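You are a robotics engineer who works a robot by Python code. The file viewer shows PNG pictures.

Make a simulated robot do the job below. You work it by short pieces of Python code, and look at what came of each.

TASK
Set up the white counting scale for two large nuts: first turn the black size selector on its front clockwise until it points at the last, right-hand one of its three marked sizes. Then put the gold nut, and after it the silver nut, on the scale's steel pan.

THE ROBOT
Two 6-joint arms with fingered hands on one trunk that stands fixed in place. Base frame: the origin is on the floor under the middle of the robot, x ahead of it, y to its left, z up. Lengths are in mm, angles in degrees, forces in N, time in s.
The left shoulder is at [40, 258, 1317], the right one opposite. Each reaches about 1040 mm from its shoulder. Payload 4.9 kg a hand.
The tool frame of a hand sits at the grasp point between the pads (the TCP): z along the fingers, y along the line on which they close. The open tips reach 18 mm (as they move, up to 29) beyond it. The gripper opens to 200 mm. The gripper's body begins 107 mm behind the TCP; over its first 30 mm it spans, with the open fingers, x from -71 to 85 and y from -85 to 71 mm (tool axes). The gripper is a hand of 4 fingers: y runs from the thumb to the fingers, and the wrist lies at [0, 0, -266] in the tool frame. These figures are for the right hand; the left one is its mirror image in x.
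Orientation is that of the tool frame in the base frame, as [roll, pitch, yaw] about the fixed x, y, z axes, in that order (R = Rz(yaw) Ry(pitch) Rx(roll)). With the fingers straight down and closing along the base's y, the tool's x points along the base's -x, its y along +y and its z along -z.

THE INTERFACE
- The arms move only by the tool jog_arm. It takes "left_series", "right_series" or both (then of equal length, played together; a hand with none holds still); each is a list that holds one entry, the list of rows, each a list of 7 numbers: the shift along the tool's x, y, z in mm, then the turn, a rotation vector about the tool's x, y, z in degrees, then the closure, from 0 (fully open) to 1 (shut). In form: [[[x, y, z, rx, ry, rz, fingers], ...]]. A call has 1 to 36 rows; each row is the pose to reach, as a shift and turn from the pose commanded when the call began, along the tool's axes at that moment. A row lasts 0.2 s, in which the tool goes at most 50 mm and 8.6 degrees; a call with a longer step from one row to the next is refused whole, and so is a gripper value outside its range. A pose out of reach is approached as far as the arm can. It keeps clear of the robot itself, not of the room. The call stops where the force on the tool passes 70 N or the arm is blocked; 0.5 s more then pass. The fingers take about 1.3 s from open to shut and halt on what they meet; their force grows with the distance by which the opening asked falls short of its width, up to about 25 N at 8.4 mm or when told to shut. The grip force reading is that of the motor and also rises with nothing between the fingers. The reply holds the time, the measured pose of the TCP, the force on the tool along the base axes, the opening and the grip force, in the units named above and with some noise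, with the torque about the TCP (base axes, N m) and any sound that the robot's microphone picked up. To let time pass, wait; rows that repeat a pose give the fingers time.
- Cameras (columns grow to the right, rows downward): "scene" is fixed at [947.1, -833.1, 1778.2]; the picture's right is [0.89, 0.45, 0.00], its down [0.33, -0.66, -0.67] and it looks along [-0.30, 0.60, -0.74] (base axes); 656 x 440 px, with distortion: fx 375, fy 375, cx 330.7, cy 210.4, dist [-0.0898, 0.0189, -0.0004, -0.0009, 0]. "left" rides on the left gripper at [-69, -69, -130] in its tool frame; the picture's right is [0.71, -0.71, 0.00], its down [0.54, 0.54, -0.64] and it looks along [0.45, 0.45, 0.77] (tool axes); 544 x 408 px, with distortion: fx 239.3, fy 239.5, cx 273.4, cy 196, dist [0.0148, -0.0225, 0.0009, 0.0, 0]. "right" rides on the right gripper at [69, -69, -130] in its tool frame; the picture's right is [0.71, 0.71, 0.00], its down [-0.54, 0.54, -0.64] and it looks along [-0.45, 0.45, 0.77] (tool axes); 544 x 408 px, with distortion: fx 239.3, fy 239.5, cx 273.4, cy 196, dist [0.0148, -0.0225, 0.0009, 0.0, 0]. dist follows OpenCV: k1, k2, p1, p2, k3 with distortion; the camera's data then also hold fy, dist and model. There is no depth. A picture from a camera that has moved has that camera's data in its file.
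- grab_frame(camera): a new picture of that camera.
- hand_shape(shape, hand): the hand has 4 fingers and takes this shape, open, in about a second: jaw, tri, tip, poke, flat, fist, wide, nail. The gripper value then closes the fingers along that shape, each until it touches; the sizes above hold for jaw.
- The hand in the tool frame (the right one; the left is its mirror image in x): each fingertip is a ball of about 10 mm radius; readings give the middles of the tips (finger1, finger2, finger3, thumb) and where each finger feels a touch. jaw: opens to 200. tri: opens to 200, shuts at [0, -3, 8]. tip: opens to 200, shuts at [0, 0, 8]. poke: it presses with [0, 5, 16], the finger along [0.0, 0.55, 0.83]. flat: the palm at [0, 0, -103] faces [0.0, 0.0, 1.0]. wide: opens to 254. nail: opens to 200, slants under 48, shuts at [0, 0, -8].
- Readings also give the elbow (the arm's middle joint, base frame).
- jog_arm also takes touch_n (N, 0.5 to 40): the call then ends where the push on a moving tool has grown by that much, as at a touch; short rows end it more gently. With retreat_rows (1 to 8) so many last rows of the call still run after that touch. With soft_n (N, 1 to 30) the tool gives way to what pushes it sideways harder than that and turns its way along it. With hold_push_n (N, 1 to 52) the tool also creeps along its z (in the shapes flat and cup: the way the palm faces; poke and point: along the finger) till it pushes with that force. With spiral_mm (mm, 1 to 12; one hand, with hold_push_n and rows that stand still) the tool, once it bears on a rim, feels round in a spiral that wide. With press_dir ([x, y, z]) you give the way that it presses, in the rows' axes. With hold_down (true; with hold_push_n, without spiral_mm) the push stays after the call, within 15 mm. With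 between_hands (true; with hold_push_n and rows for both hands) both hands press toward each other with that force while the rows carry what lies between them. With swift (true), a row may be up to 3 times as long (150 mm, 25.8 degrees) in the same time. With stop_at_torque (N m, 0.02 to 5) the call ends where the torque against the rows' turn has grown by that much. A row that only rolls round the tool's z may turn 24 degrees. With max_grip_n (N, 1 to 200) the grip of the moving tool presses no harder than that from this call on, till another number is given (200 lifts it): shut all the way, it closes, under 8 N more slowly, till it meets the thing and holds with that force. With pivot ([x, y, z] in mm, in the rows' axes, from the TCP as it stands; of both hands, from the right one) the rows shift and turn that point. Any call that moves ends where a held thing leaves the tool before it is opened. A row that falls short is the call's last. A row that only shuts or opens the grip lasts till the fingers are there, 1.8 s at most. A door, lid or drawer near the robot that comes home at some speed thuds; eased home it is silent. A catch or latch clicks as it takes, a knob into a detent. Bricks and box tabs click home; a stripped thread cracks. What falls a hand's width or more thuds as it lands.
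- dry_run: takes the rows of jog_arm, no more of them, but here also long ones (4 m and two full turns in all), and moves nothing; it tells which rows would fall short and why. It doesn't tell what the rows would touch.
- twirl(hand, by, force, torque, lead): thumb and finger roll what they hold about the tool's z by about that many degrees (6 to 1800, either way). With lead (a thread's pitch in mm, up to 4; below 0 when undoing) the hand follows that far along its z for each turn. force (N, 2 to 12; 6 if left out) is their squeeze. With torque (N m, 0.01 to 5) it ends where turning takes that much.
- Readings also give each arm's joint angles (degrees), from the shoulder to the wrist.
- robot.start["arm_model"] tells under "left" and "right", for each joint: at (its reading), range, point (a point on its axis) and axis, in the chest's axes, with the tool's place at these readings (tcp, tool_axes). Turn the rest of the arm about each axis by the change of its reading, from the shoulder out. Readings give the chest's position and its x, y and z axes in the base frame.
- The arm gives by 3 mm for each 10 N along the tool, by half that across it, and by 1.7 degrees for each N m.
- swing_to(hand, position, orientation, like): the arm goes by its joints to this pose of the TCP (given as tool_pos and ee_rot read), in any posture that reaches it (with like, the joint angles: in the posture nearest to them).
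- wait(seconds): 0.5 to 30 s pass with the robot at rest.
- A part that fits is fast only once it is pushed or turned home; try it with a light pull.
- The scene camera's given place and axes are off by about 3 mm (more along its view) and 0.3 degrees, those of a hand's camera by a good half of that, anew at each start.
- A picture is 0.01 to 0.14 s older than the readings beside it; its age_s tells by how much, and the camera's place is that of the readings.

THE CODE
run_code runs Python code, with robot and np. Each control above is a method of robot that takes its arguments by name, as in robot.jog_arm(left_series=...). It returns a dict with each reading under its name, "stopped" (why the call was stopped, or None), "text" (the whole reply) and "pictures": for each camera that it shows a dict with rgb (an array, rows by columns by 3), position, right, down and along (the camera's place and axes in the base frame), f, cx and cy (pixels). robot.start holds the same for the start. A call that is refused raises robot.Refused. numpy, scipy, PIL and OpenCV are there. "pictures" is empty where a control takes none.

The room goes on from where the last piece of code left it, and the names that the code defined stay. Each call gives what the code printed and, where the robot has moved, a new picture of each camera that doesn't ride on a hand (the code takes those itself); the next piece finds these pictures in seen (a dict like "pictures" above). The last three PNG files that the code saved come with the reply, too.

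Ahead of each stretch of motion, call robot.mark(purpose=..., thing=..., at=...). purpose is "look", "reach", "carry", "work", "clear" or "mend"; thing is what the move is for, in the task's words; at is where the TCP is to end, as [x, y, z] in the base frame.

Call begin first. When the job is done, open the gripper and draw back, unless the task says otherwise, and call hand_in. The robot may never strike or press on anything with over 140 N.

Request:
begin()

```text
The code runs in /workdir/runs/start0.
time_s: 0.0
left_tool_pos: [442.5, 406.2, 1200.2]
left_ee_rot: [179.9, 0.0, -179.9]
left_ft_force: [-0.9, -0.3, -0.7]
left_wrist_torque: [0.03, -0.03, 0.0]
left_gripper_width: 199.9
left_gripper_force: 0.1
left_shape: jaw
left_fingertips: [[-109.9, 0.2, 7.6], [0.3, 110.0, 7.8], [110.1, 0.3, 8.5], [0.3, -109.5, 7.9]]
left_joint angles: [-1.4, 137.2, 0.0, 117.7, -70.0, 81.3, -93.4]
left_elbow: [81.8, 511.6, 1591.2]
right_tool_pos: [350.2, -399.8, 1292.4]
right_ee_rot: [180.0, 0.0, 153.8]
right_ft_force: [0.3, 0.0, -0.4]
right_wrist_torque: [0.02, 0.01, -0.01]
right_gripper_width: 199.7
right_gripper_force: 0.1
right_shape: jaw
right_fingertips: [[108.5, 0.1, 8.5], [0.5, 109.3, 7.8], [-108.5, 0.6, 8.4], [0.2, -110.3, 8.3]]
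right_joint angles: [22.4, 126.3, 0.0, 124.3, -83.7, 110.0, 107.6]
right_elbow: [-14.5, -557.9, 1530.5]
chest position: [0.0, -0.2, 1316.5]
chest axes: [[1.0, 0.0, 0.0], [0.0, 1.0, 0.0], [0.0, 0.0, 1.0]]
at 0 s; pictures: scene
```

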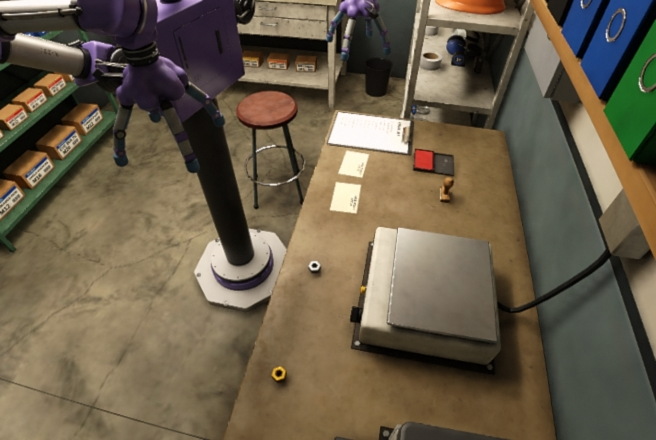

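```python
from PIL import Image
import cv2, json
print(robot.start.keys())
print(robot.start['text'])
print(robot.start['arm_model'])
P={}
for c in ['scene','left','right']:
    r=robot.grab_frame(camera=c)
    p=r['pictures'][c]
    P[c]=p
    print(c,{k:v for k,v in p.items() if k!='rgb'})
    im=Image.fromarray(p['rgb'])
    im.resize((im.width*2,im.height*2),Image.LANCZOS).save(f'{c}0.png')
```

```text
dict_keys(['stopped', 'text', 'time_s', 'left_tool_pos', 'left_ee_rot', 'left_ft_force', 'left_wrist_torque', 'left_gripper_width', 'left_gripper_force', 'left_shape', 'left_fingertips', 'left_joint angles', 'left_elbow', 'right_tool_pos', 'right_ee_rot', 'right_ft_force', 'right_wrist_torque', 'right_gripper_width', 'right_gripper_force', 'right_shape', 'right_fingertips', 'right_joint angles', 'right_elbow', 'chest position', 'chest axes', 'pictures', 'arm_model'])
time_s: 0.0
left_tool_pos: [442.5, 406.2, 1200.2]
left_ee_rot: [179.9, 0.0, -179.9]
left_ft_force: [-0.9, -0.3, -0.7]
left_wrist_torque: [0.03, -0.03, 0.0]
left_gripper_width: 199.9
left_gripper_force: 0.1
left_shape: jaw
left_fingertips: [[-109.9, 0.2, 7.6], [0.3, 110.0, 7.8], [110.1, 0.3, 8.5], [0.3, -109.5, 7.9]]
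left_joint angles: [-1.4, 137.2, 0.0, 117.7, -70.0, 81.3, -93.4]
left_elbow: [81.8, 511.6, 1591.2]
right_tool_pos: [350.2, -399.8, 1292.4]
right_ee_rot: [180.0, 0.0, 153.8]
right_ft_force: [0.3, 0.0, -0.4]
right_wrist_torque: [0.02, 0.01, -0.01]
right_gripper_width: 199.7
right_gripper_force: 0.1
right_shape: jaw
right_fingertips: [[108.5, 0.1, 8.5], [0.5, 109.3, 7.8], [-108.5, 0.6, 8.4], [0.2, -110.3, 8.3]]
right_joint angles: [22.4, 126.3, 0.0, 124.3, -83.7, 110.0, 107.6]
right_elbow: [-14.5, -557.9, 1530.5]
chest position: [0.0, -0.2, 1316.5]
chest axes: [[1.0, 0.0, 0.0], [0.0, 1.0, 0.0], [0.0, 0.0, 1.0]]
{'left': {'at': [-1.41, 137.22, 0.0, 117.71, -70.04, 81.35, -93.44], 'range': [[-66.0, 170.0], [-23.0, 147.0], [0.0, 0.0], [2.0, 144.0], [-164.0, 164.0], [-164.0, 164.0], [-172.0, 172.0]], 'point': [[40.0, 181.6, 0.0], [40.0, 258.1, 0.0], [42.0, 334.1, 82.1], [79.5, 511.5, 273.0], [206.8, 491.0, 247.7], [444.0, 405.6, 149.5], [444.0, 405.6, 94.5]], 'axis': [[0.0, -1.0, 0.0], [0.9997, 0.0, -0.0246], [0.0, 0.0, 0.0], [-0.0167, 0.734, -0.679], [-0.8767, 0.3158, 0.3629], [-0.0521, 0.8643, 0.5002], [-0.0001, 0.0, 1.0]], 'slides': [False, False, False, False, False, False, False], 'tcp': [444.0, 405.6, -116.2], 'tool_axes': [[-1.0, 0.0, -0.0001], [0.0, 1.0, 0.0], [0.0001, 0.0, -1.0]]}, 'right': {'at': [22.39, 126.29, 0.0, 124.3, -83.71, 110.0, 107.65], 'range': [[-66.0, 170.0], [-23.0, 147.0], [0.0, 0.0], [2.0, 144.0], [-164.0, 164.0], [-164.0, 164.0], [-172.0, 172.0]], 'point': [[40.0, -181.7, 0.0], [40.0, -258.1, 0.0], [14.8, -348.4, 61.3], [-13.8, -558.9, 216.7], [110.5, -522.9, 239.3], [351.5, -400.0, 241.0], [351.5, -400.0, 186.0]], 'axis': [[0.0, -1.0, 0.0], [-0.9246, 0.0, -0.381], [0.0, 0.0, 0.0], [-0.3071, 0.5919, 0.7452], [0.8909, 0.4542, 0.0063], [0.1283, 0.8564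, -0.5001], [0.0, 0.0001, -1.0]], 'slides': [False, False, False, False, False, False, False], 'tcp': [351.5, -400.0, -24.7], 'tool_axes': [[-0.8975, 0.441, 0.0], [0.441, 0.8975, 0.0001], [0.0, 0.0001, -1.0]]}}
scene {'position': array([ 947.1, -833.1, 1778.2]), 'right': array([0.8934, 0.4493, 0.    ]), 'down': array([ 0.3324, -0.6609, -0.6728]), 'along': array([-0.3023,  0.6011, -0.7398]), 'f': 375.0, 'cx': 330.7, 'cy': 210.4, 'fy': 375.0, 'dist': array([-0.0898,  0.0189, -0.0004, -0.0009,  0.    ]), 'model': 'radial', 'age_s': 0.112}
left {'position': array([ 514.5,  337.5, 1329.6]), 'right': array([-7.074e-01, -7.068e-01, -3.000e-04]), 'down': array([-0.5416,  0.5417,  0.6429]), 'along': array([-0.4542,  0.4549, -0.7659]), 'f': 239.3, 'cx': 273.4, 'cy': 196.0, 'fy': 239.5, 'dist': array([ 0.0148, -0.0225,  0.0009,  0.    ,  0.    ]), 'model': 'radial', 'age_s': 0.116}
right {'position': array([ 258.7, -431.2, 1422.8]), 'right': array([-3.223e-01,  9.467e-01,  6.000e-04]), 'down': array([0.7256, 0.2467, 0.6424]), 'along': array([ 0.6079,  0.2075, -0.7664]), 'f': 239.3, 'cx': 273.4, 'cy': 196.0, 'fy': 239.5, 'dist': array([ 0.0148, -0.0225,  0.0009,  0.    ,  0.    ]), 'model': 'radial', 'age_s': 0.114}
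at 0 s; pictures: scene0.png, left0.png, right0.png
```

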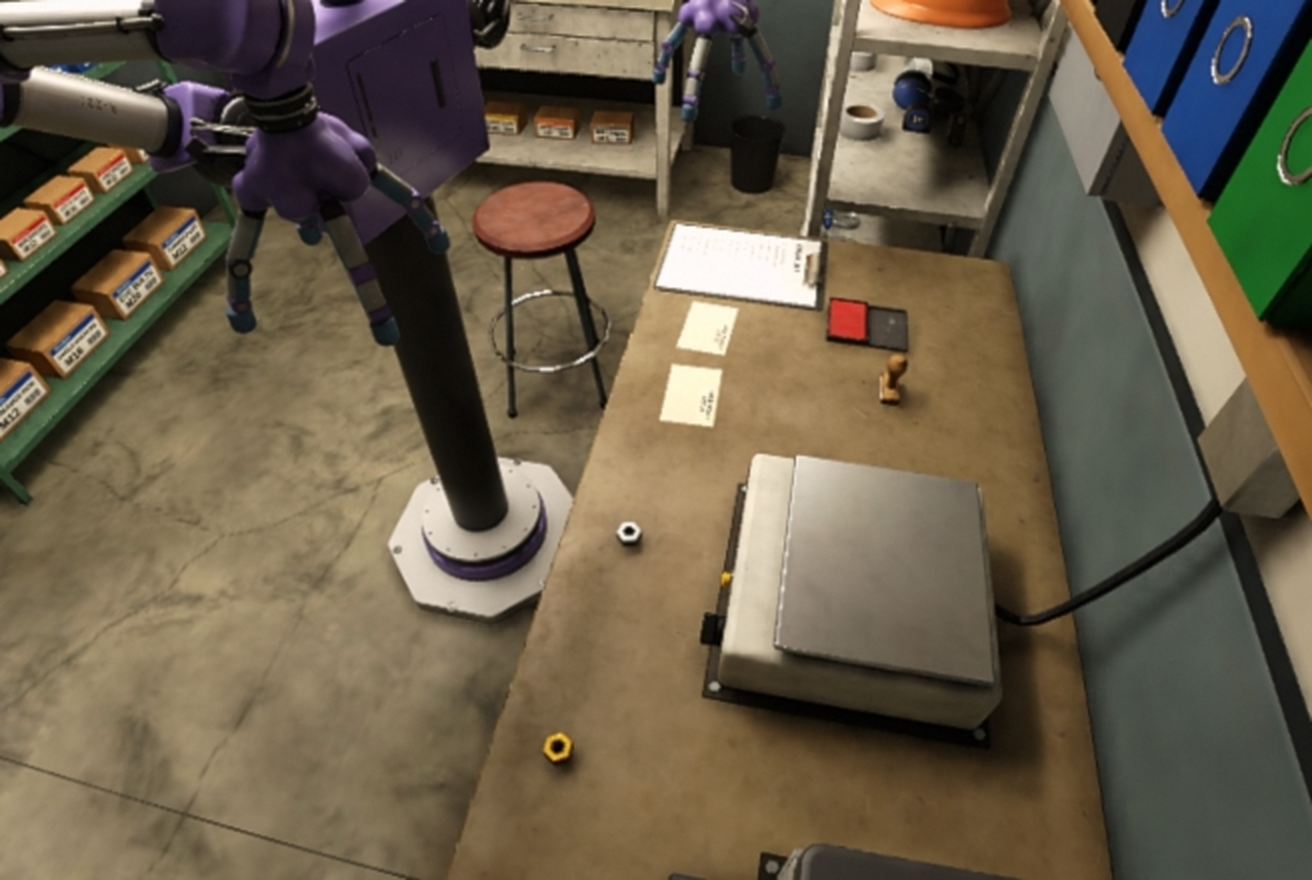

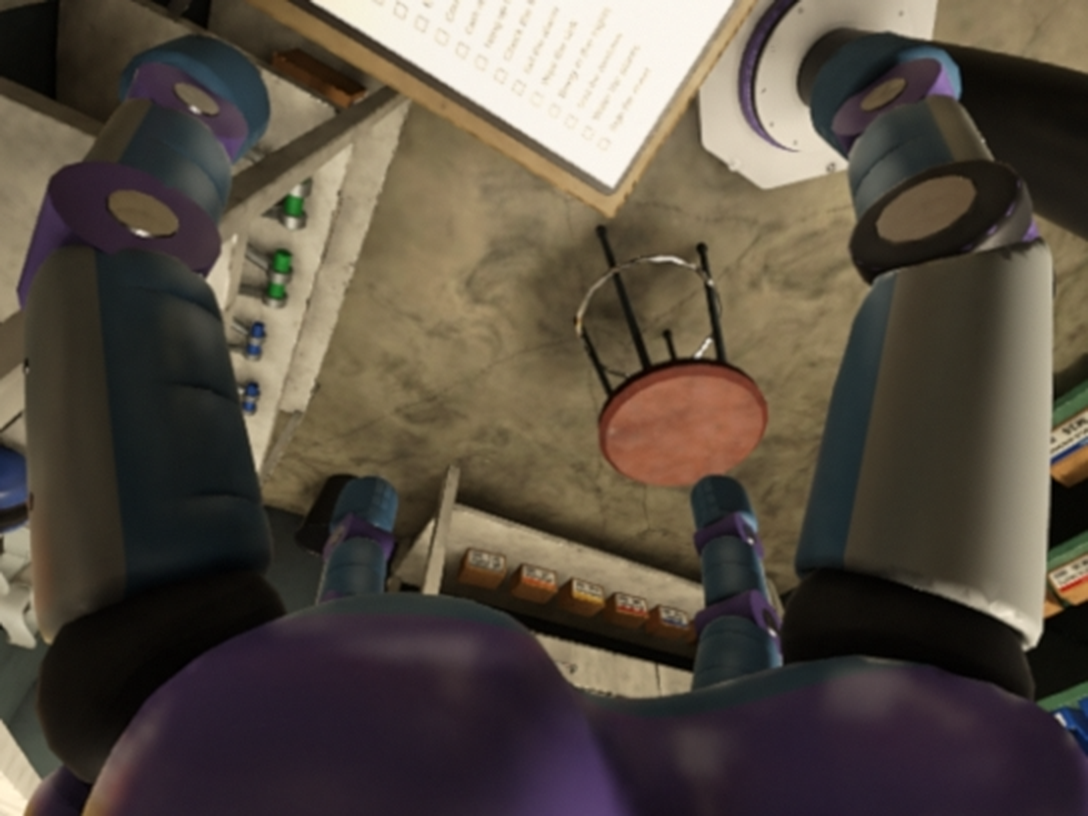

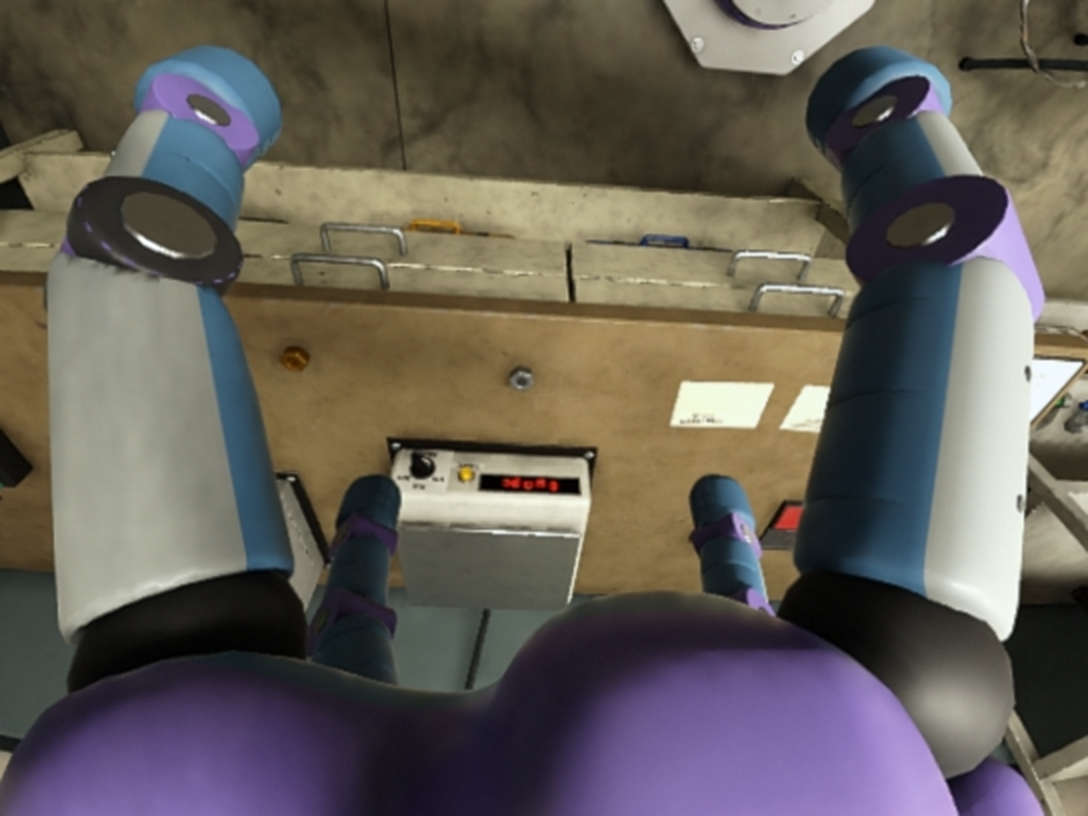

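```python
def crop(p,box,s,name,rot=False):
    im=Image.fromarray(p['rgb'] if isinstance(p,dict) else p).crop(box)
    im=im.resize((im.width*s,im.height*s),Image.BICUBIC)
    if rot: im=im.rotate(180)
    im.save(name)
def avg(c,n=8):
    ps=[robot.grab_frame(camera=c)['pictures'][c] for i in range(n)]
    q=dict(ps[0]); q['rgb']=np.clip(np.mean([p['rgb'].astype(float) for p in ps],0),0,255).astype(np.uint8)
    for k in ['position','right','down','along']: q[k]=np.mean([p[k] for p in ps],0)
    return q
R0=avg('right'); S0=avg('scene')
crop(R0,(185,210,305,310),9,'a.png')
crop(S0,(335,215,515,385),6,'b.png')
crop(R0,(190,212,250,252),18,'c.png',True)
```

```text
at 0 s; pictures: a.png, b.png, c.png
```

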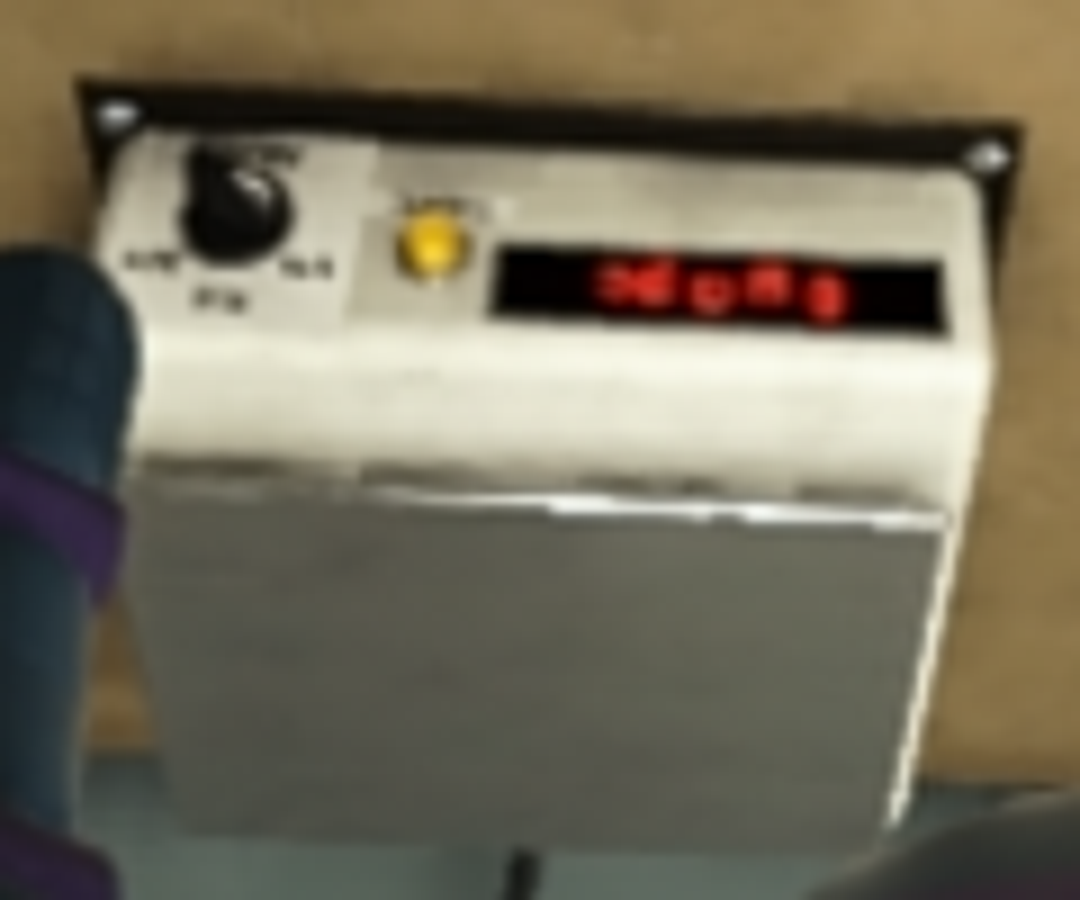

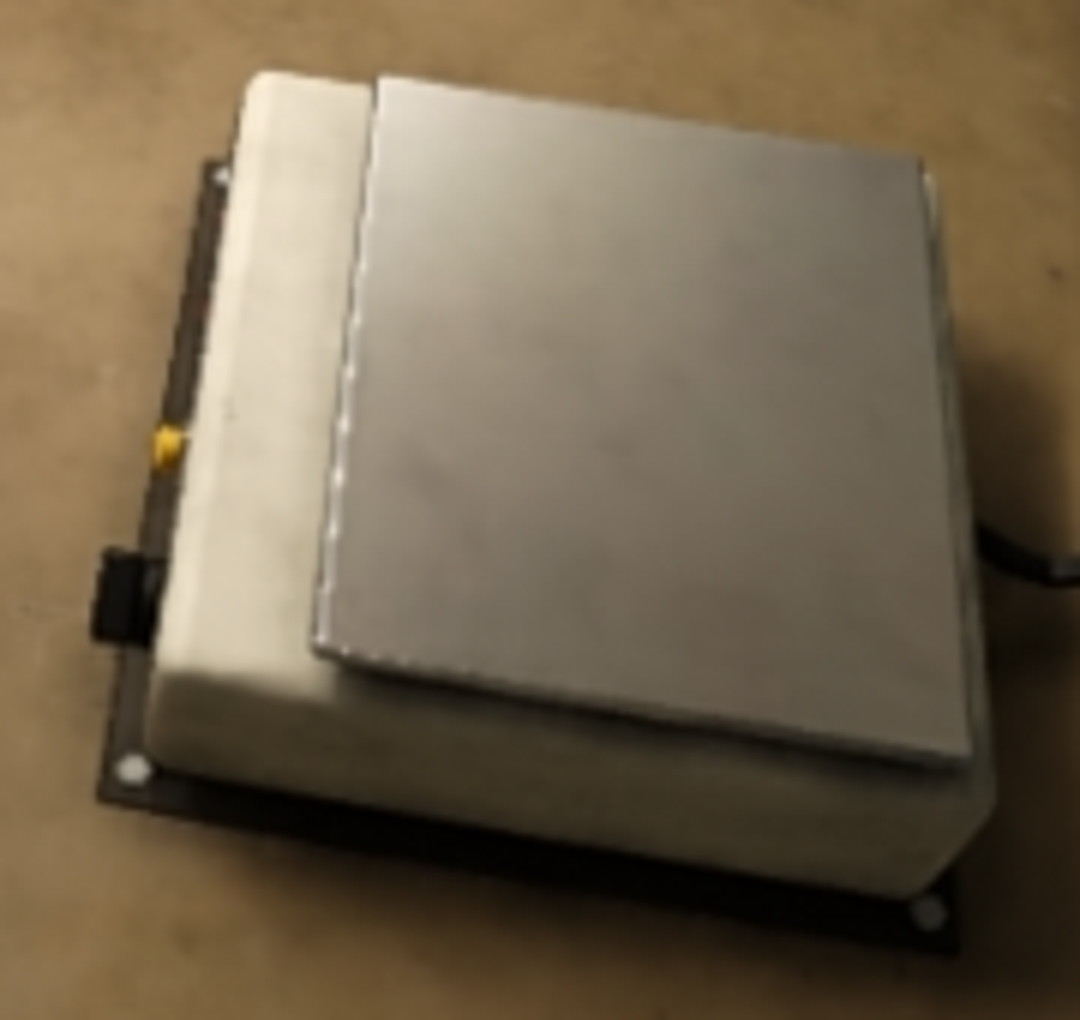

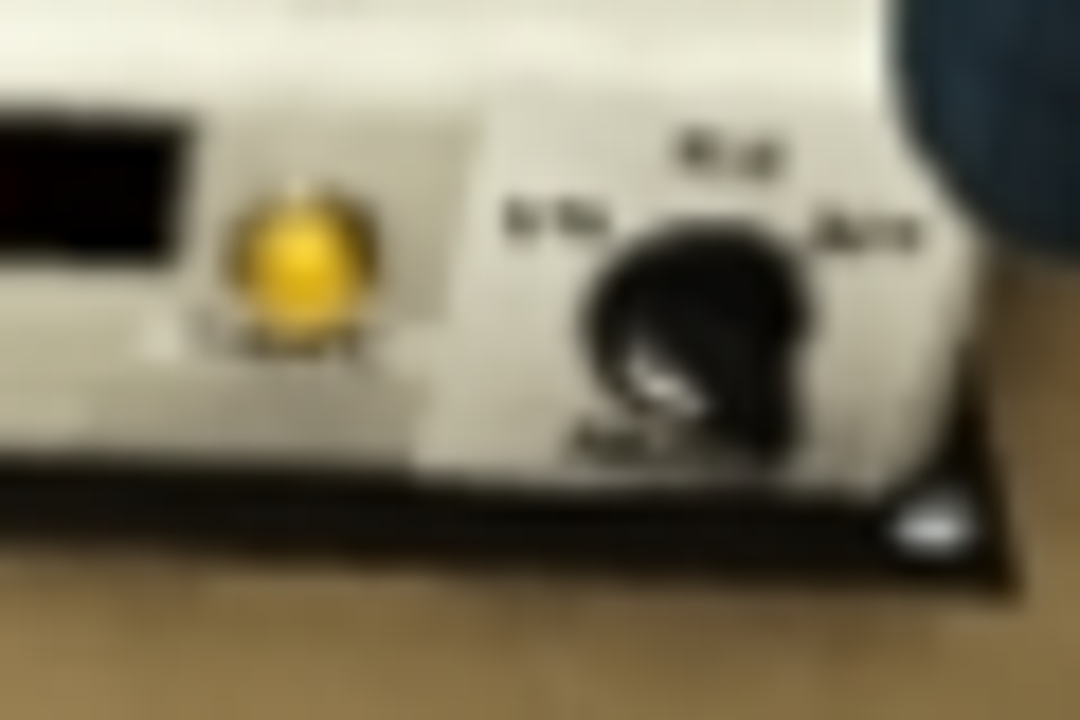

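```python
from scipy.spatial.transform import Rotation as Rot
def Kd(p): return np.array([[p['f'],0,p['cx']],[0,p['fy'],p['cy']],[0,0,1.]]),np.array(p['dist'],float)
def ray(p,uv):
    K,d=Kd(p)
    x=cv2.undistortPointsIter(np.array([[uv]],float),K,d,None,None,(3,50,1e-9))[0,0]
    v=x[0]*p['right']+x[1]*p['down']+p['along']
    return np.array(p['position'],float),v/np.linalg.norm(v)
def proj(p,X):
    K,d=Kd(p)
    X=np.atleast_2d(X).astype(float)-p['position']
    Xc=np.stack([X@p['right'],X@p['down'],X@p['along']],1)
    return cv2.projectPoints(Xc,np.zeros(3),np.zeros(3),K,d)[0][:,0]
def tri(*obs):
    A=np.zeros((3,3));b=np.zeros(3);rs=[]
    for p,uv in obs:
        o,v=ray(p,uv);M=np.eye(3)-np.outer(v,v);A+=M;b+=M@o;rs.append((o,M))
    X=np.linalg.solve(A,b)
    return X.round(1),[round(float(np.linalg.norm(M@(X-o))),1) for o,M in rs]
def onz(p,uv,z):
    o,v=ray(p,uv);return o+v*(z-o[2])/v[2]
def cu(box,s,xy): return (box[0]+(xy[0]+.5)/s-.5,box[1]+(xy[1]+.5)/s-.5)
a=lambda xy:cu((185,210),9,xy); b=lambda xy:cu((335,215),6,xy)
for n,(u,v) in dict(screwR=((117,115),(132,769)),screwL=((988,156),(222,176)),cornR=((78,80),(97,802)),cornL=((1022,125),(205,160)),btn=((432,243),(160,446)),panFL=((946,520),(380,77)),panBL=((890,850),(920,160)),panBR=((185,830),(968,755)),knob=((222,190),(100,595))).items():
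    print(n,tri((R0,a(u)),(S0,b(v))))
crop(R0,(127,159,167,199),20,'a.png')
crop(R0,(240,169,280,209),20,'b.png')
im=Image.new('RGB',(1600,800))
im.paste(Image.fromarray(S0['rgb']).crop((259,354,299,394)).resize((800,800),Image.BICUBIC),(0,0))
im.paste(Image.fromarray(S0['rgb']).crop((294,246,334,286)).resize((800,800),Image.BICUBIC),(800,0))
im.save('c.png')
```

```text
screwR (array([ 840.2, -480.3,  909.2]), [1.3, 1.3])
screwL (array([ 758.3, -193.2,  914.4]), [1.5, 1.5])
cornR (array([ 832.9, -496.1,  903.7]), [2.0, 2.0])
cornL (array([ 745.9, -184.7,  909. ]), [0.8, 0.8])
btn (array([ 801. , -372.1,  967.4]), [1.9, 1.9])
panFL (array([ 822.3, -189. , 1017.8]), [0.6, 0.6])
panBL (array([1049.8, -123.6, 1012.3]), [0.1, 0.1])
panBR (array([1119.8, -390.9, 1014.5]), [1.0, 1.0])
knob (array([ 805.8, -440.2,  960.1]), [2.2, 2.2])
at 0 s; pictures: a.png, b.png, c.png
```

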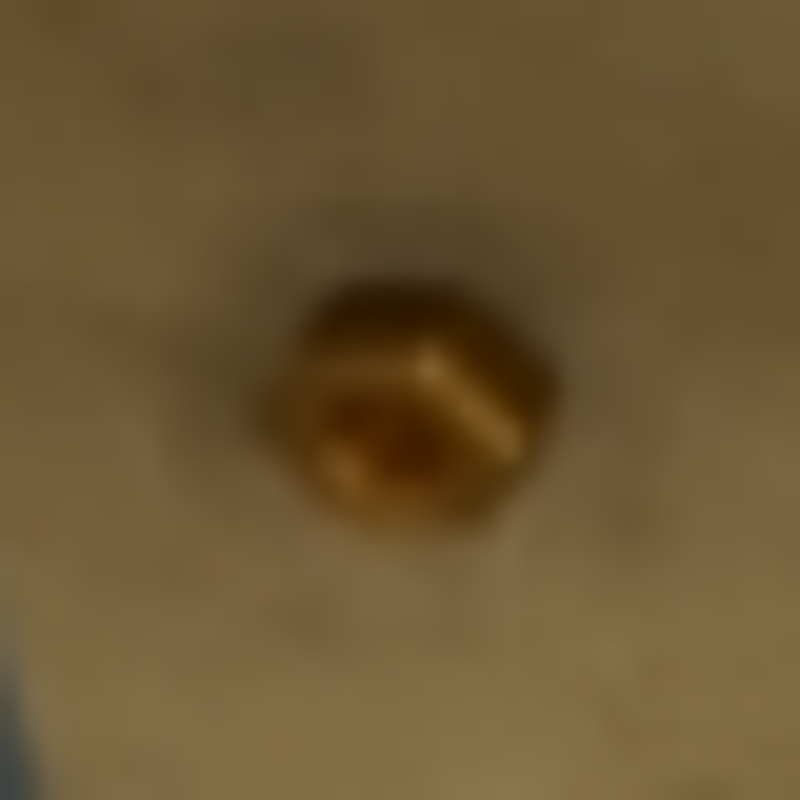

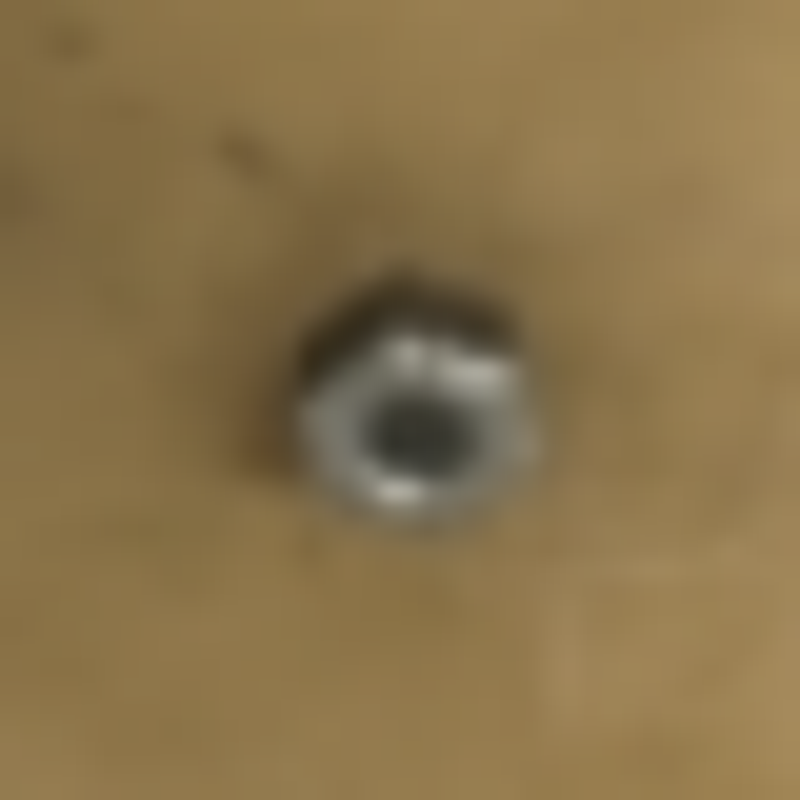

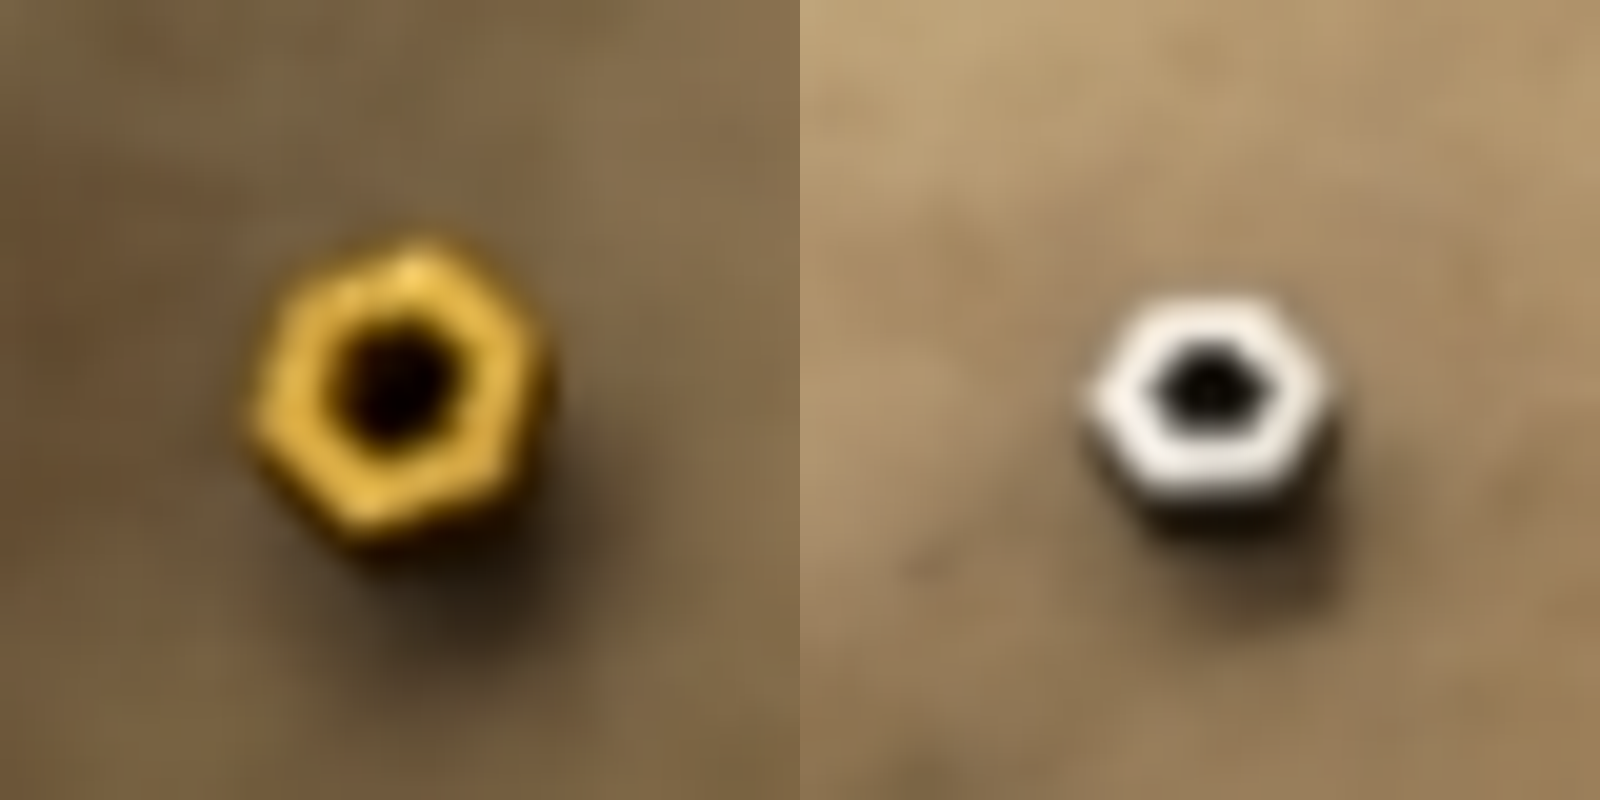

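```python
g=tri((R0,cu((127,159),20,(395,445))),(S0,cu((259,354),20,(397,385))));print('gold',g)
s=tri((R0,cu((240,169),20,(420,437))),(S0,cu((294,246),20,(410,392))));print('silver',s)
G=g[0];Sv=s[0]
for nm,box,C,pts in [('g',(259,354),G,[(425,235),(545,335),(510,485),(360,540),(245,420),(285,295)]),('s',(294,246),Sv,[(335,298),(470,295),(535,390),(475,492),(345,497),(280,400)])]:
    X=np.array([onz(S0,cu(box,20,q),C[2]) for q in pts]);c=X.mean(0)
    print(nm,c.round(1),np.linalg.norm(X-c,axis=1).round(1),(np.degrees(np.arctan2((X-c)[:,1],(X-c)[:,0]))).round(0))
for q in [(97,802),(205,160),(958,955)]: print(onz(S0,b(q),906).round(1))
for q in [(380,77),(920,160),(968,755),(315,645)]: print(onz(S0,b(q),1014).round(1))
for q in [(78,80),(1022,125)]: print(onz(R0,a(q),906).round(1))
# bench edge
for q in [(225,438),(270,300),(300,200),(333,112)]: print('edge',onz(S0,q,903).round(1))
for q in [(130,141),(285,152),(415,160)]: print('edge R',onz(R0,q,903).round(1))
for q in [(380,427),(400,424),(440,425),(335,438)]: print('other',onz(S0,q,906).round(1),onz(S0,q,1000).round(1))
crop(S0,(340,295,380,335),22,'a.png')
crop(R0,(120,225,200,305),11,'b.png',True)
```

```text
gold (array([ 714.2, -627. ,  918.9]), [2.8, 2.8])
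silver (array([ 647.5, -336.2,  921.8]), [1.8, 1.8])
g [ 712.7 -629.5  918.9] [17.1 17.5 17.7 17.5 17.1 16.7] [ 110.   46.  -12.  -71. -139.  170.]
s [ 647.1 -338.7  921.8] [19.  18.4 17.5 18.5 18.3 17.3] [ 150.   90.   29.  -32.  -89. -150.]
[ 832.6 -499.   906. ]
[ 745.2 -183.5  906. ]
[1157.5 -410.2  906. ]
[ 821.7 -186.6 1014. ]
[1049.6 -125.2 1014. ]
[1120.2 -389.4 1014. ]
[ 893.3 -451.6 1014. ]
[ 831.8 -494.2  906. ]
[ 749.3 -182.4  906. ]
edge [ 681.2 -794.1  903. ]
edge [ 590.  -475.2  903. ]
edge [ 480.2 -126.   903. ]
edge [348.6 378.5 903. ]
edge R [ 619.2 -667.4  903. ]
edge R [ 528.5 -308.9  903. ]
edge R [444.6   8.3 903. ]
other [ 960.6 -628.3  906. ] [ 959.1 -650.4 1000. ]
other [ 996.5 -604.4  906. ] [ 991.2 -629.  1000. ]
other [1074.3 -569.6  906. ] [1060.6 -598.  1000. ]
other [ 885.  -689.3  906. ] [ 891.7 -704.8 1000. ]
at 0 s; pictures: a.png, b.png
```

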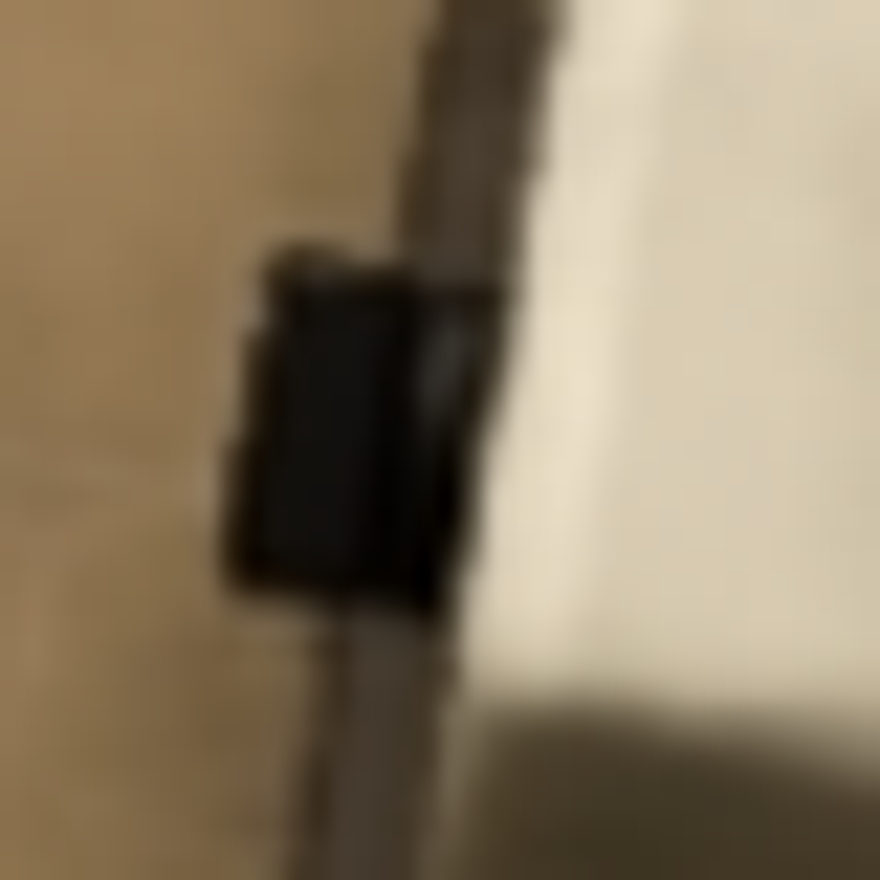

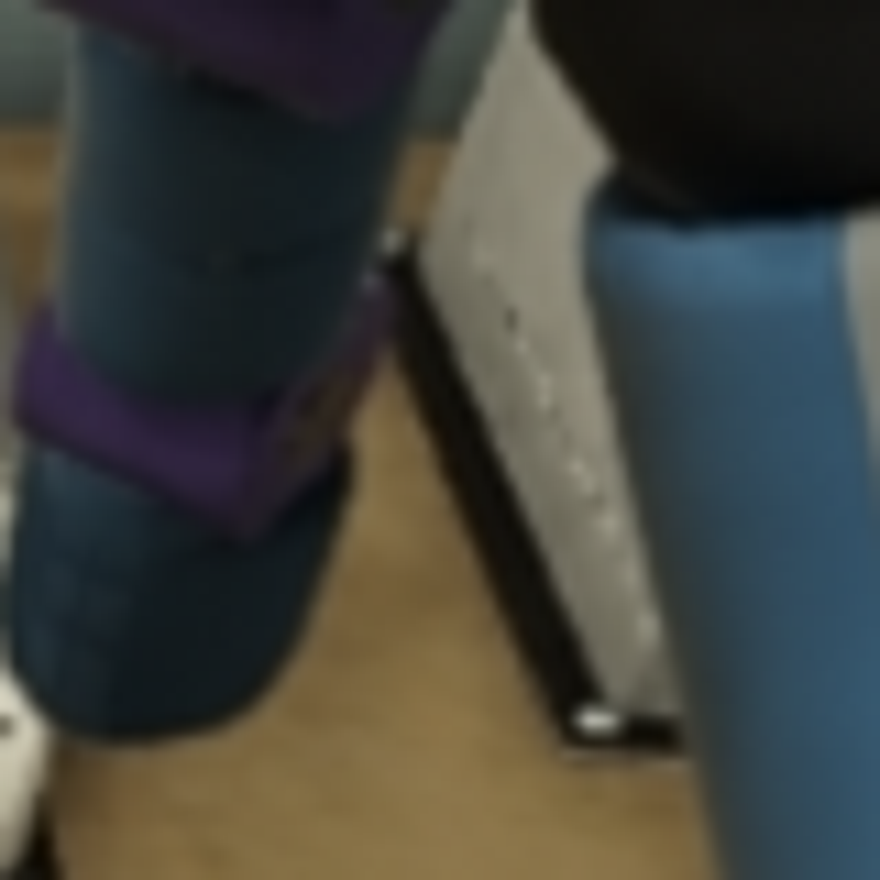

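```python
from scipy.optimize import least_squares
AM=robot.start['arm_model']['right'];CH=np.array([0,0,1316.5])
JI=[0,1,3,4,5,6]
def fk(q,full=False):
    R=np.eye(3);t=np.zeros(3);pts=[]
    for j in range(7):
        p=np.array(AM['point'][j]);pts.append(R@p+t+CH)
        if j==2: continue
        ax=np.array(AM['axis'][j]);ax=ax/np.linalg.norm(ax)
        Rj=Rot.from_rotvec(ax*np.radians(q[j]-AM['at'][j])).as_matrix()
        t=R@(p-Rj@p)+t;R=R@Rj
    T=Rot.from_matrix(np.array(AM['tool_axes']).T).as_matrix()
    if full: return R@np.array(AM['tcp'])+t+CH,R@T,pts
    return R@np.array(AM['tcp'])+t+CH,R@T
lo=np.array([AM['range'][j][0] for j in JI]);hi=np.array([AM['range'][j][1] for j in JI])
def ik(p,R,q0):
    def f(x):
        q=np.zeros(7);q[JI]=x;pp,RR=fk(q)
        return np.r_[pp-p,300*Rot.from_matrix(RR@R.T).as_rotvec()]
    r=least_squares(f,np.clip(np.array(q0)[JI],lo+.01,hi-.01),bounds=(lo,hi))
    q=np.zeros(7);q[JI]=r.x
    return q,np.linalg.norm(r.fun)
def RV(ax,deg): return Rot.from_rotvec(np.array(ax,float)/np.linalg.norm(ax)*np.radians(deg)).as_matrix()
hd=np.radians(15.2);N=np.array([np.cos(hd),np.sin(hd),0]);UP=np.array([0,0,1.]);RT=np.cross(N,UP)
def knobR(theta,alpha):
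    z=N*np.cos(np.radians(alpha))-UP*np.sin(np.radians(alpha))
    c=np.cross(RT,z)  # camera side, up
    w=np.cross(z,c)
    x=(c+w)/2**.5;y=(w-c)/2**.5
    return RV(N,theta)@np.stack([x,y,z],1)
print(RT,np.linalg.det(knobR(0,20)),knobR(0,20)@[1,-1,0])
K0=np.array([809,-439,961.])
q0=np.array(robot.start['right_joint angles'])
np.set_printoptions(suppress=True,precision=1,linewidth=160)
rng=np.random.default_rng(0)
sols=[]
for i in range(40):
    qq=np.zeros(7);qq[JI]=rng.uniform(lo,hi)
    q,e=ik(K0,knobR(-55,22),qq)
    if e<1 and not any(np.abs(q-s).max()<2 for s in sols): sols.append(q)
for q in sols:
    print('sol')
    for th in range(-55,56,22):
        q,e=ik(K0,knobR(th,22),q);print(th,q,round(e,1),fk(q,True)[2][3])
# marks on the front plane
def onplane(p,uv,X0,n):
    o,v=ray(p,uv);return o+v*((X0-o)@n)/(v@n)
c_=lambda xy:cu((190,212),18,(1079-xy[0],719-xy[1]))
F0=K0+N*24
for nm,xy in dict(l=(555,218),m=(728,155),r=(868,232),sk=(700,322),skl=(585,320),skr=(812,310)).items():
    X=onplane(R0,c_(xy),F0,N)-F0;print(nm,round(X@RT,1),round(X@UP,1))
```

```text
[ 0.26218918 -0.96501649  0.        ] 1.0 [0.46676837 0.12681816 1.32892605]
sol
-55 [ 13.5  22.2   0.   84.8  25.  -24.4  87.2] 0.0 [ 152.8 -398.9  988.2]
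-33 [ 15.5  25.8   0.   84.4  44.1 -33.9  98. ] 0.0 [ 161.5 -420.3 1001.4]
-11 [ 18.   29.1   0.   81.1  63.6 -40.8 107.1] 0.0 [ 172.  -439.7 1016.6]
11 [ 20.9  31.4   0.   75.2  83.2 -46.5 114. ] 0.0 [ 184.2 -452.6 1030.7]
33 [ 24.1  32.3   0.   67.2 101.8 -52.6 120.3] 0.0 [ 198.7 -457.6 1042. ]
55 [ 27.6  31.9   0.   57.8 118.3 -59.5 127.5] 0.0 [ 215.6 -455.5 1050.9]
l -27.4 8.6
m -2.6 22.6
r 22.7 8.2
sk -0.1 -12.0
skl -18.8 -12.5
skr 17.4 -8.5
at 0 s; pictures: none, as the robot has not moved
```

```python
def allsol(p,R,n=60):
    sols=[]
    for i in range(n):
        qq=np.zeros(7);qq[JI]=rng.uniform(lo,hi)
        q,e=ik(p,R,qq)
        if e<1 and not any(np.abs(q-s).max()<2 for s in sols): sols.append(q)
    return sols
def knobR2(theta,el,yaw=0):
    return RV(UP,yaw)@knobR(0,el)@RV([0,0,1],theta)
def pinchR(head,tilt,flip=False):
    h=np.array([np.cos(np.radians(head)),np.sin(np.radians(head)),0]);l=np.cross(UP,h)
    z=h*np.sin(np.radians(tilt))-UP*np.cos(np.radians(tilt))
    y=-l if flip else l
    return np.stack([np.cross(y,z),y,z],1)
K0=np.array([806,-440,955.])
for th in (-60,0,60):
    print('knob',th,allsol(K0,knobR2(th,20)))
print('pre',allsol(K0-90*knobR2(0,22)[:,2],knobR2(-60,22)))
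for fl in (False,True):
    print('flip',fl)
    print(' gold',allsol(np.array([713,-628,921.]),pinchR(-11,15,fl),30))
    print(' gold-71',allsol(np.array([713,-628,921.]),pinchR(-71,15,fl),30))
    print(' silver+30',allsol(np.array([647,-337,921.]),pinchR(30,5,fl),30))
    print(' silver-30',allsol(np.array([647,-337,921.]),pinchR(-30,5,fl),30))
    print(' pan1',allsol(np.array([905,-295,1033.]),pinchR(5,27,fl),30))
    print(' pan2',allsol(np.array([887,-225,1033.]),pinchR(5,24,fl),30))
```

```text
knob -60 [array([ 18.1,  30.5,   0. ,  78. ,  76.3, -40.3,  46.2]), array([  18.1,   30.5,    0. ,   78. , -124.5,   40.3, -154.6])]
knob 0 [array([  18.1,   30.5,    0. ,   78. , -124.5,   40.3,  -94.6]), array([ 18.1,  30.5,   0. ,  78. ,  76.3, -40.3, 106.2])]
knob 60 [array([ 18.1,  30.5,   0. ,  78. ,  76.3, -40.3, 166.2]), array([  18.1,   30.5,    0. ,   78. , -124.5,   40.3,  -34.6])]
pre [array([   3.7,   46.3,    0. ,   94.9, -121.6,   36.3, -136.9]), array([  3.7,  46.3,   0. ,  94.9,  77. , -36.3,  61.7]), array([-57.8, 133.8,   0. ,  94.9, -52.2, -45.8, -87.1]), array([-57.8, 133.8,   0. ,  94.9, 104. ,  45.8,  69.1])]
flip False
 gold [array([  44.3,   34.3,    0. ,   54.2,   60.5, -106.6,  -64.7])]
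 gold-71 [array([  50.7,   27.3,    0. ,   47.6,   41.9, -112.1,   -2.1]), array([ 50.7,  27.3,   0. ,  47.6, 148.7, 112.1, 104.7])]
 silver+30 [array([  32.1,   12.1,    0. ,   86.2,   77.3, -151.3,  -56.8]), array([ 32.1,  12.1,   0. ,  86.2, 131.5, 151.3,  -2.6])]
 silver-30 [array([  32. ,    9.1,    0. ,   86.9,   70.1, -152.6,    2.3]), array([ 32. ,   9.1,   0. ,  86.9, 122.1, 152.6,  54.2])]
 pan1 [array([ 66. ,   3.9,   0. ,  39.5,  33.7, -94.2, -69.7]), array([ 66. ,   3.9,   0. ,  39.5, 157.1,  94.2,  53.7])]
 pan2 [array([  64.5,   -2. ,    0. ,   43.3,   31.8, -100.9,  -62.1]), array([ 64.5,  -2. ,   0. ,  43.3, 149.3, 100.9,  55.4])]
flip True
 gold [array([  44.3,   34.3,    0. ,   54.1,   60.5, -106.5,  115.3])]
 gold-71 [array([ 50.7,  27.3,   0. ,  47.6, 148.7, 112.1, -75.3])]
 silver+30 [array([  32.1,   12.1,    0. ,   86.2,   77.3, -151.3,  123.2])]
 silver-30 [array([  32. ,    9.1,    0. ,   86.9,  122.1,  152.6, -125.8])]
 pan1 [array([ 66. ,   3.9,   0. ,  39.5,  33.7, -94.2, 110.3])]
 pan2 [array([  64.5,   -2. ,    0. ,   43.3,   31.8, -100.9,  117.9]), array([  64.5,   -2. ,    0. ,   43.3,  149.3,  100.9, -124.6])]
at 0 s; pictures: none, as the robot has not moved
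```

```python
def eul(R): return Rot.from_matrix(R).as_euler('xyz',degrees=True)
def Rm(e): return Rot.from_euler('xyz',e,degrees=True).as_matrix()
W=K0-190*N+130*UP; RW=knobR2(-60,30)
qW,e=ik(W,RW,[3.7,46.3,0,94.9,77,-36.3,61.7]);print(W,qW,e)
tips=np.array([[120,0,8],[0,120,8],[-120,0,8],[0,-120,8],[85,-85,-130]])
for t in np.linspace(0,1,11):
    q=q0+(qW-q0)*t;p,R,pts=fk(q,True)
    line=fk(q0)[0]+(W-fk(q0)[0])*t
    print(round(t,1),p,R[:,2].round(2)*10,'elbow',pts[3],'wrist',pts[5],'minz',(tips@R.T+p)[:,2].min().round(),'dev',np.linalg.norm(p-line).round())
```

```text
[ 622.6 -489.8 1085. ] [-13.6  90.    0.  108.   83.9 -22.9  89.8] 46.98405511792187
0.0 [ 351.5 -400.  1291.9] [  0.   0. -10.] elbow [ -13.9 -558.9 1533.2] wrist [ 351.4 -400.  1557.6] minz 1284.0 dev 0.0
0.1 [ 378.5 -334.2 1282.5] [ 0.2  3.  -9.5] elbow [   6.1 -572.2 1517.8] wrist [ 372.4 -414.6 1535.7] minz 1240.0 dev 76.0
0.2 [ 409.5 -274.6 1295.6] [ 0.7  5.8 -8.1] elbow [  24.2 -584.4 1499.9] wrist [ 391.8 -429.5 1510.7] minz 1220.0 dev 150.0
0.3 [ 449.5 -233.8 1325.7] [ 1.5  7.9 -5.9] elbow [  39.9 -595.2 1480. ] wrist [ 409.5 -444.4 1482.7] minz 1225.0 dev 216.0
0.4 [ 500.5 -221.4 1360.6] [ 2.8  9.  -3.4] elbow [  53.2 -604.6 1458.2] wrist [ 424.8 -459.2 1451.8] minz 1247.0 dev 266.0
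0.5 [ 559.9 -240.4 1384.4] [ 4.6  8.8 -1.3] elbow [  63.8 -612.7 1434.9] wrist [ 437.6 -473.9 1418.1] minz 1269.0 dev 292.0
0.6 [ 620.1 -286.4 1382.1] [6.5 7.6 0. ] elbow [  71.5 -619.3 1410.5] wrist [ 447.3 -488.2 1381.8] minz 1275.0 dev 292.0
0.7 [ 670.1 -347.8 1345.1] [8.1 5.8 0.1] elbow [  76.2 -624.5 1385.4] wrist [ 453.7 -502.  1343.3] minz 1252.0 dev 263.0
0.8 [ 698.5 -409.6 1273.8] [ 9.1  4.  -1.1] elbow [  77.9 -628.3 1359.8] wrist [ 456.4 -515.2 1302.8] minz 1180.0 dev 206.0
0.9 [ 697.4 -457.  1178.1] [ 9.1  2.7 -3.1] elbow [  76.4 -630.5 1334.1] wrist [ 455.  -527.6 1260.8] minz 1074.0 dev 127.0
1.0 [ 665.3 -479.4 1074.7] [ 8.1  2.2 -5.4] elbow [  71.9 -631.3 1308.8] wrist [ 449.4 -539.2 1217.5] minz 973.0 dev 45.0
at 0 s; pictures: none, as the robot has not moved
```

```python
for back,upp,el,yaw,side in [(130,110,25,-8,0),(130,110,22,-12,0),(150,110,25,-8,-30),(120,100,22,-5,0),(130,120,30,-10,-20)]:
    W=K0-back*N+upp*UP+side*RT; RW=knobR2(-60,el,yaw)
    qW,e=ik(W,RW,[3.7,46.3,0,94.9,77,-36.3,61.7]);print(W,qW,round(e,1))
    dv=[];mz=[]
    for t in np.linspace(0,1,21):
        q=q0+(qW-q0)*t;p,R,pts=fk(q,True)
        A=fk(q0)[0];u=(W-A)/np.linalg.norm(W-A);d=(p-A)-u*np.clip((p-A)@u,0,np.linalg.norm(W-A))
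        dv.append(np.linalg.norm(d));mz.append((tips@R.T+p)[:,2].min())
    print('   dev',max(dv).round(),'minz',min(mz).round())
```

```text
[ 680.5 -474.1 1065. ] [ -7.2  70.4   0.  111.   52.6 -32.3 110.8] 0.0
   dev 262.0 minz 957.0
[ 680.5 -474.1 1065. ] [ -8.1  67.5   0.  112.9  38.7 -33.5 123. ] 0.0
   dev 252.0 minz 955.0
[ 653.4 -450.4 1065. ] [-20.4  90.    0.  117.1  19.6 -24.5 156.2] 2.6
   dev 206.0 minz 956.0
[ 690.2 -471.5 1055. ] [ -5.7  64.9   0.  107.6  58.7 -28.4  96.1] 0.0
   dev 267.0 minz 945.0
[ 675.3 -454.8 1075. ] [ -1.4  65.6   0.  114.4  57.3 -48.8 113.6] 0.0
   dev 282.0 minz 971.0
at 0 s; pictures: none, as the robot has not moved
```

```python
W=K0-130*N+120*UP-15*RT; RW=knobR2(-60,28,-8)
qW,e=ik(W,RW,[3.7,46.3,0,94.9,77,-36.3,61.7]);print(W,qW,e)
robot.mark(purpose='reach',thing='black size selector',at=[float(v) for v in W])
def show(r):
    print('stopped',r['stopped'],'t',r['time_s'])
    for k in ['tool_pos','ee_rot','ft_force','wrist_torque','gripper_width','gripper_force','fingertips','joint angles']: print(' ',k,r['right_'+k])
    extra=[l for l in r['text'].split('\n') if not l.startswith(('left_','right_tool','right_ee','right_ft','right_wrist','right_grip','right_fingertips','right_joint','right_elbow','right_shape','chest','time_s'))]
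    print('  ',extra)
try:
    last=robot.swing_to(hand='right',position=[float(v) for v in W],orientation=[float(v) for v in eul(RW)],like=[float(v) for v in qW])
    show(last)
    R1=avg('right',4);crop(R1,(0,0,544,408),2,'a.png')
except robot.Refused as ex: print('refused',ex)
```

```text
[ 676.6 -459.6 1075. ] [ -4.2  69.4   0.  113.2  57.2 -40.6 111.3] 4.628886473427371e-13
stopped None t 5.8
  tool_pos [677.4, -460.2, 1075.2]
  ee_rot [154.2, -58.6, 36.6]
  ft_force [0.9, 0.0, -0.4]
  wrist_torque [-0.01, 0.02, 0.02]
  gripper_width 199.7
  gripper_force 0.0
  fingertips [[108.5, 0.1, 8.5], [0.5, 109.3, 7.8], [-108.5, 0.6, 8.4], [0.2, -110.3, 8.3]]
  joint angles [-4.2, 69.4, 0.0, 113.2, 57.3, -40.6, 111.3]
   []
at 6 s; pictures: scene, a.png
```

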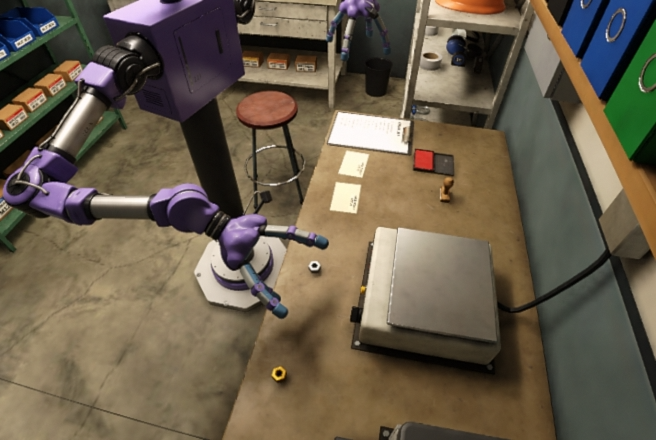

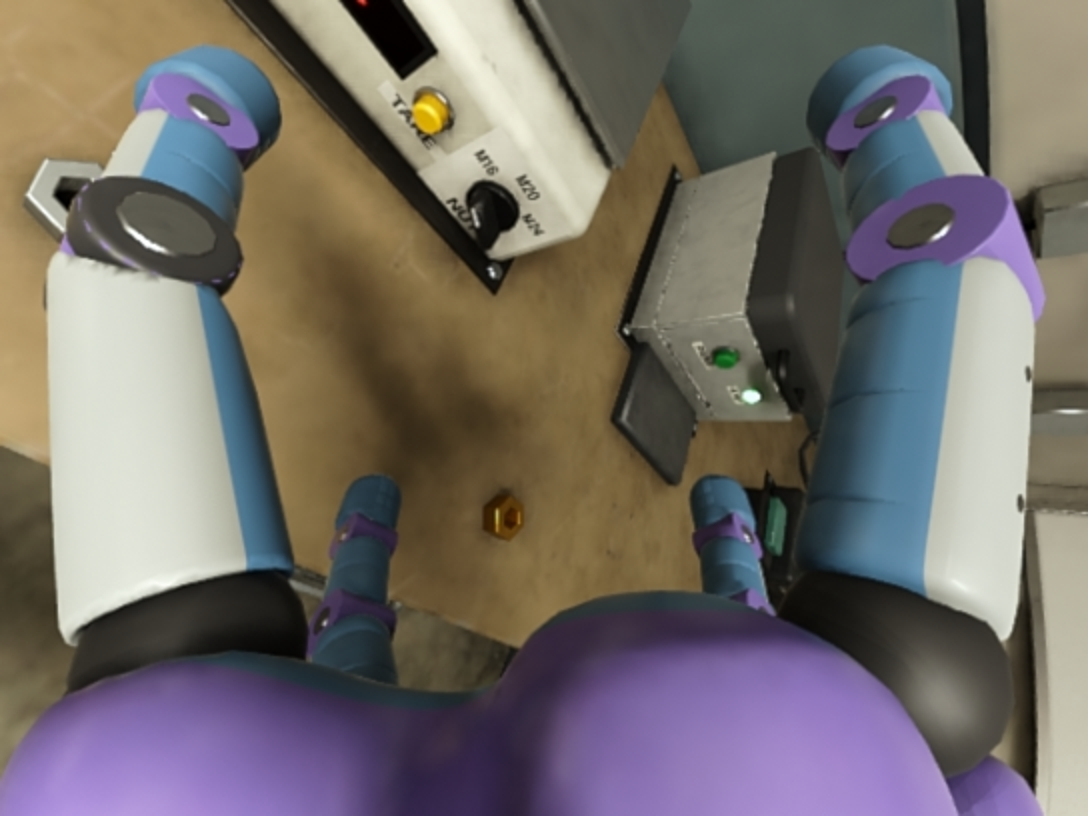

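```python
R1=avg('right',10)
crop(R1,(195,35,295,155),9,'a.png')
crop(R1,(222,80,272,130),20,'b.png')
crop(R1,(232,238,272,278),20,'c.png')
```

```text
at 6 s; pictures: a.png, b.png, c.png
```

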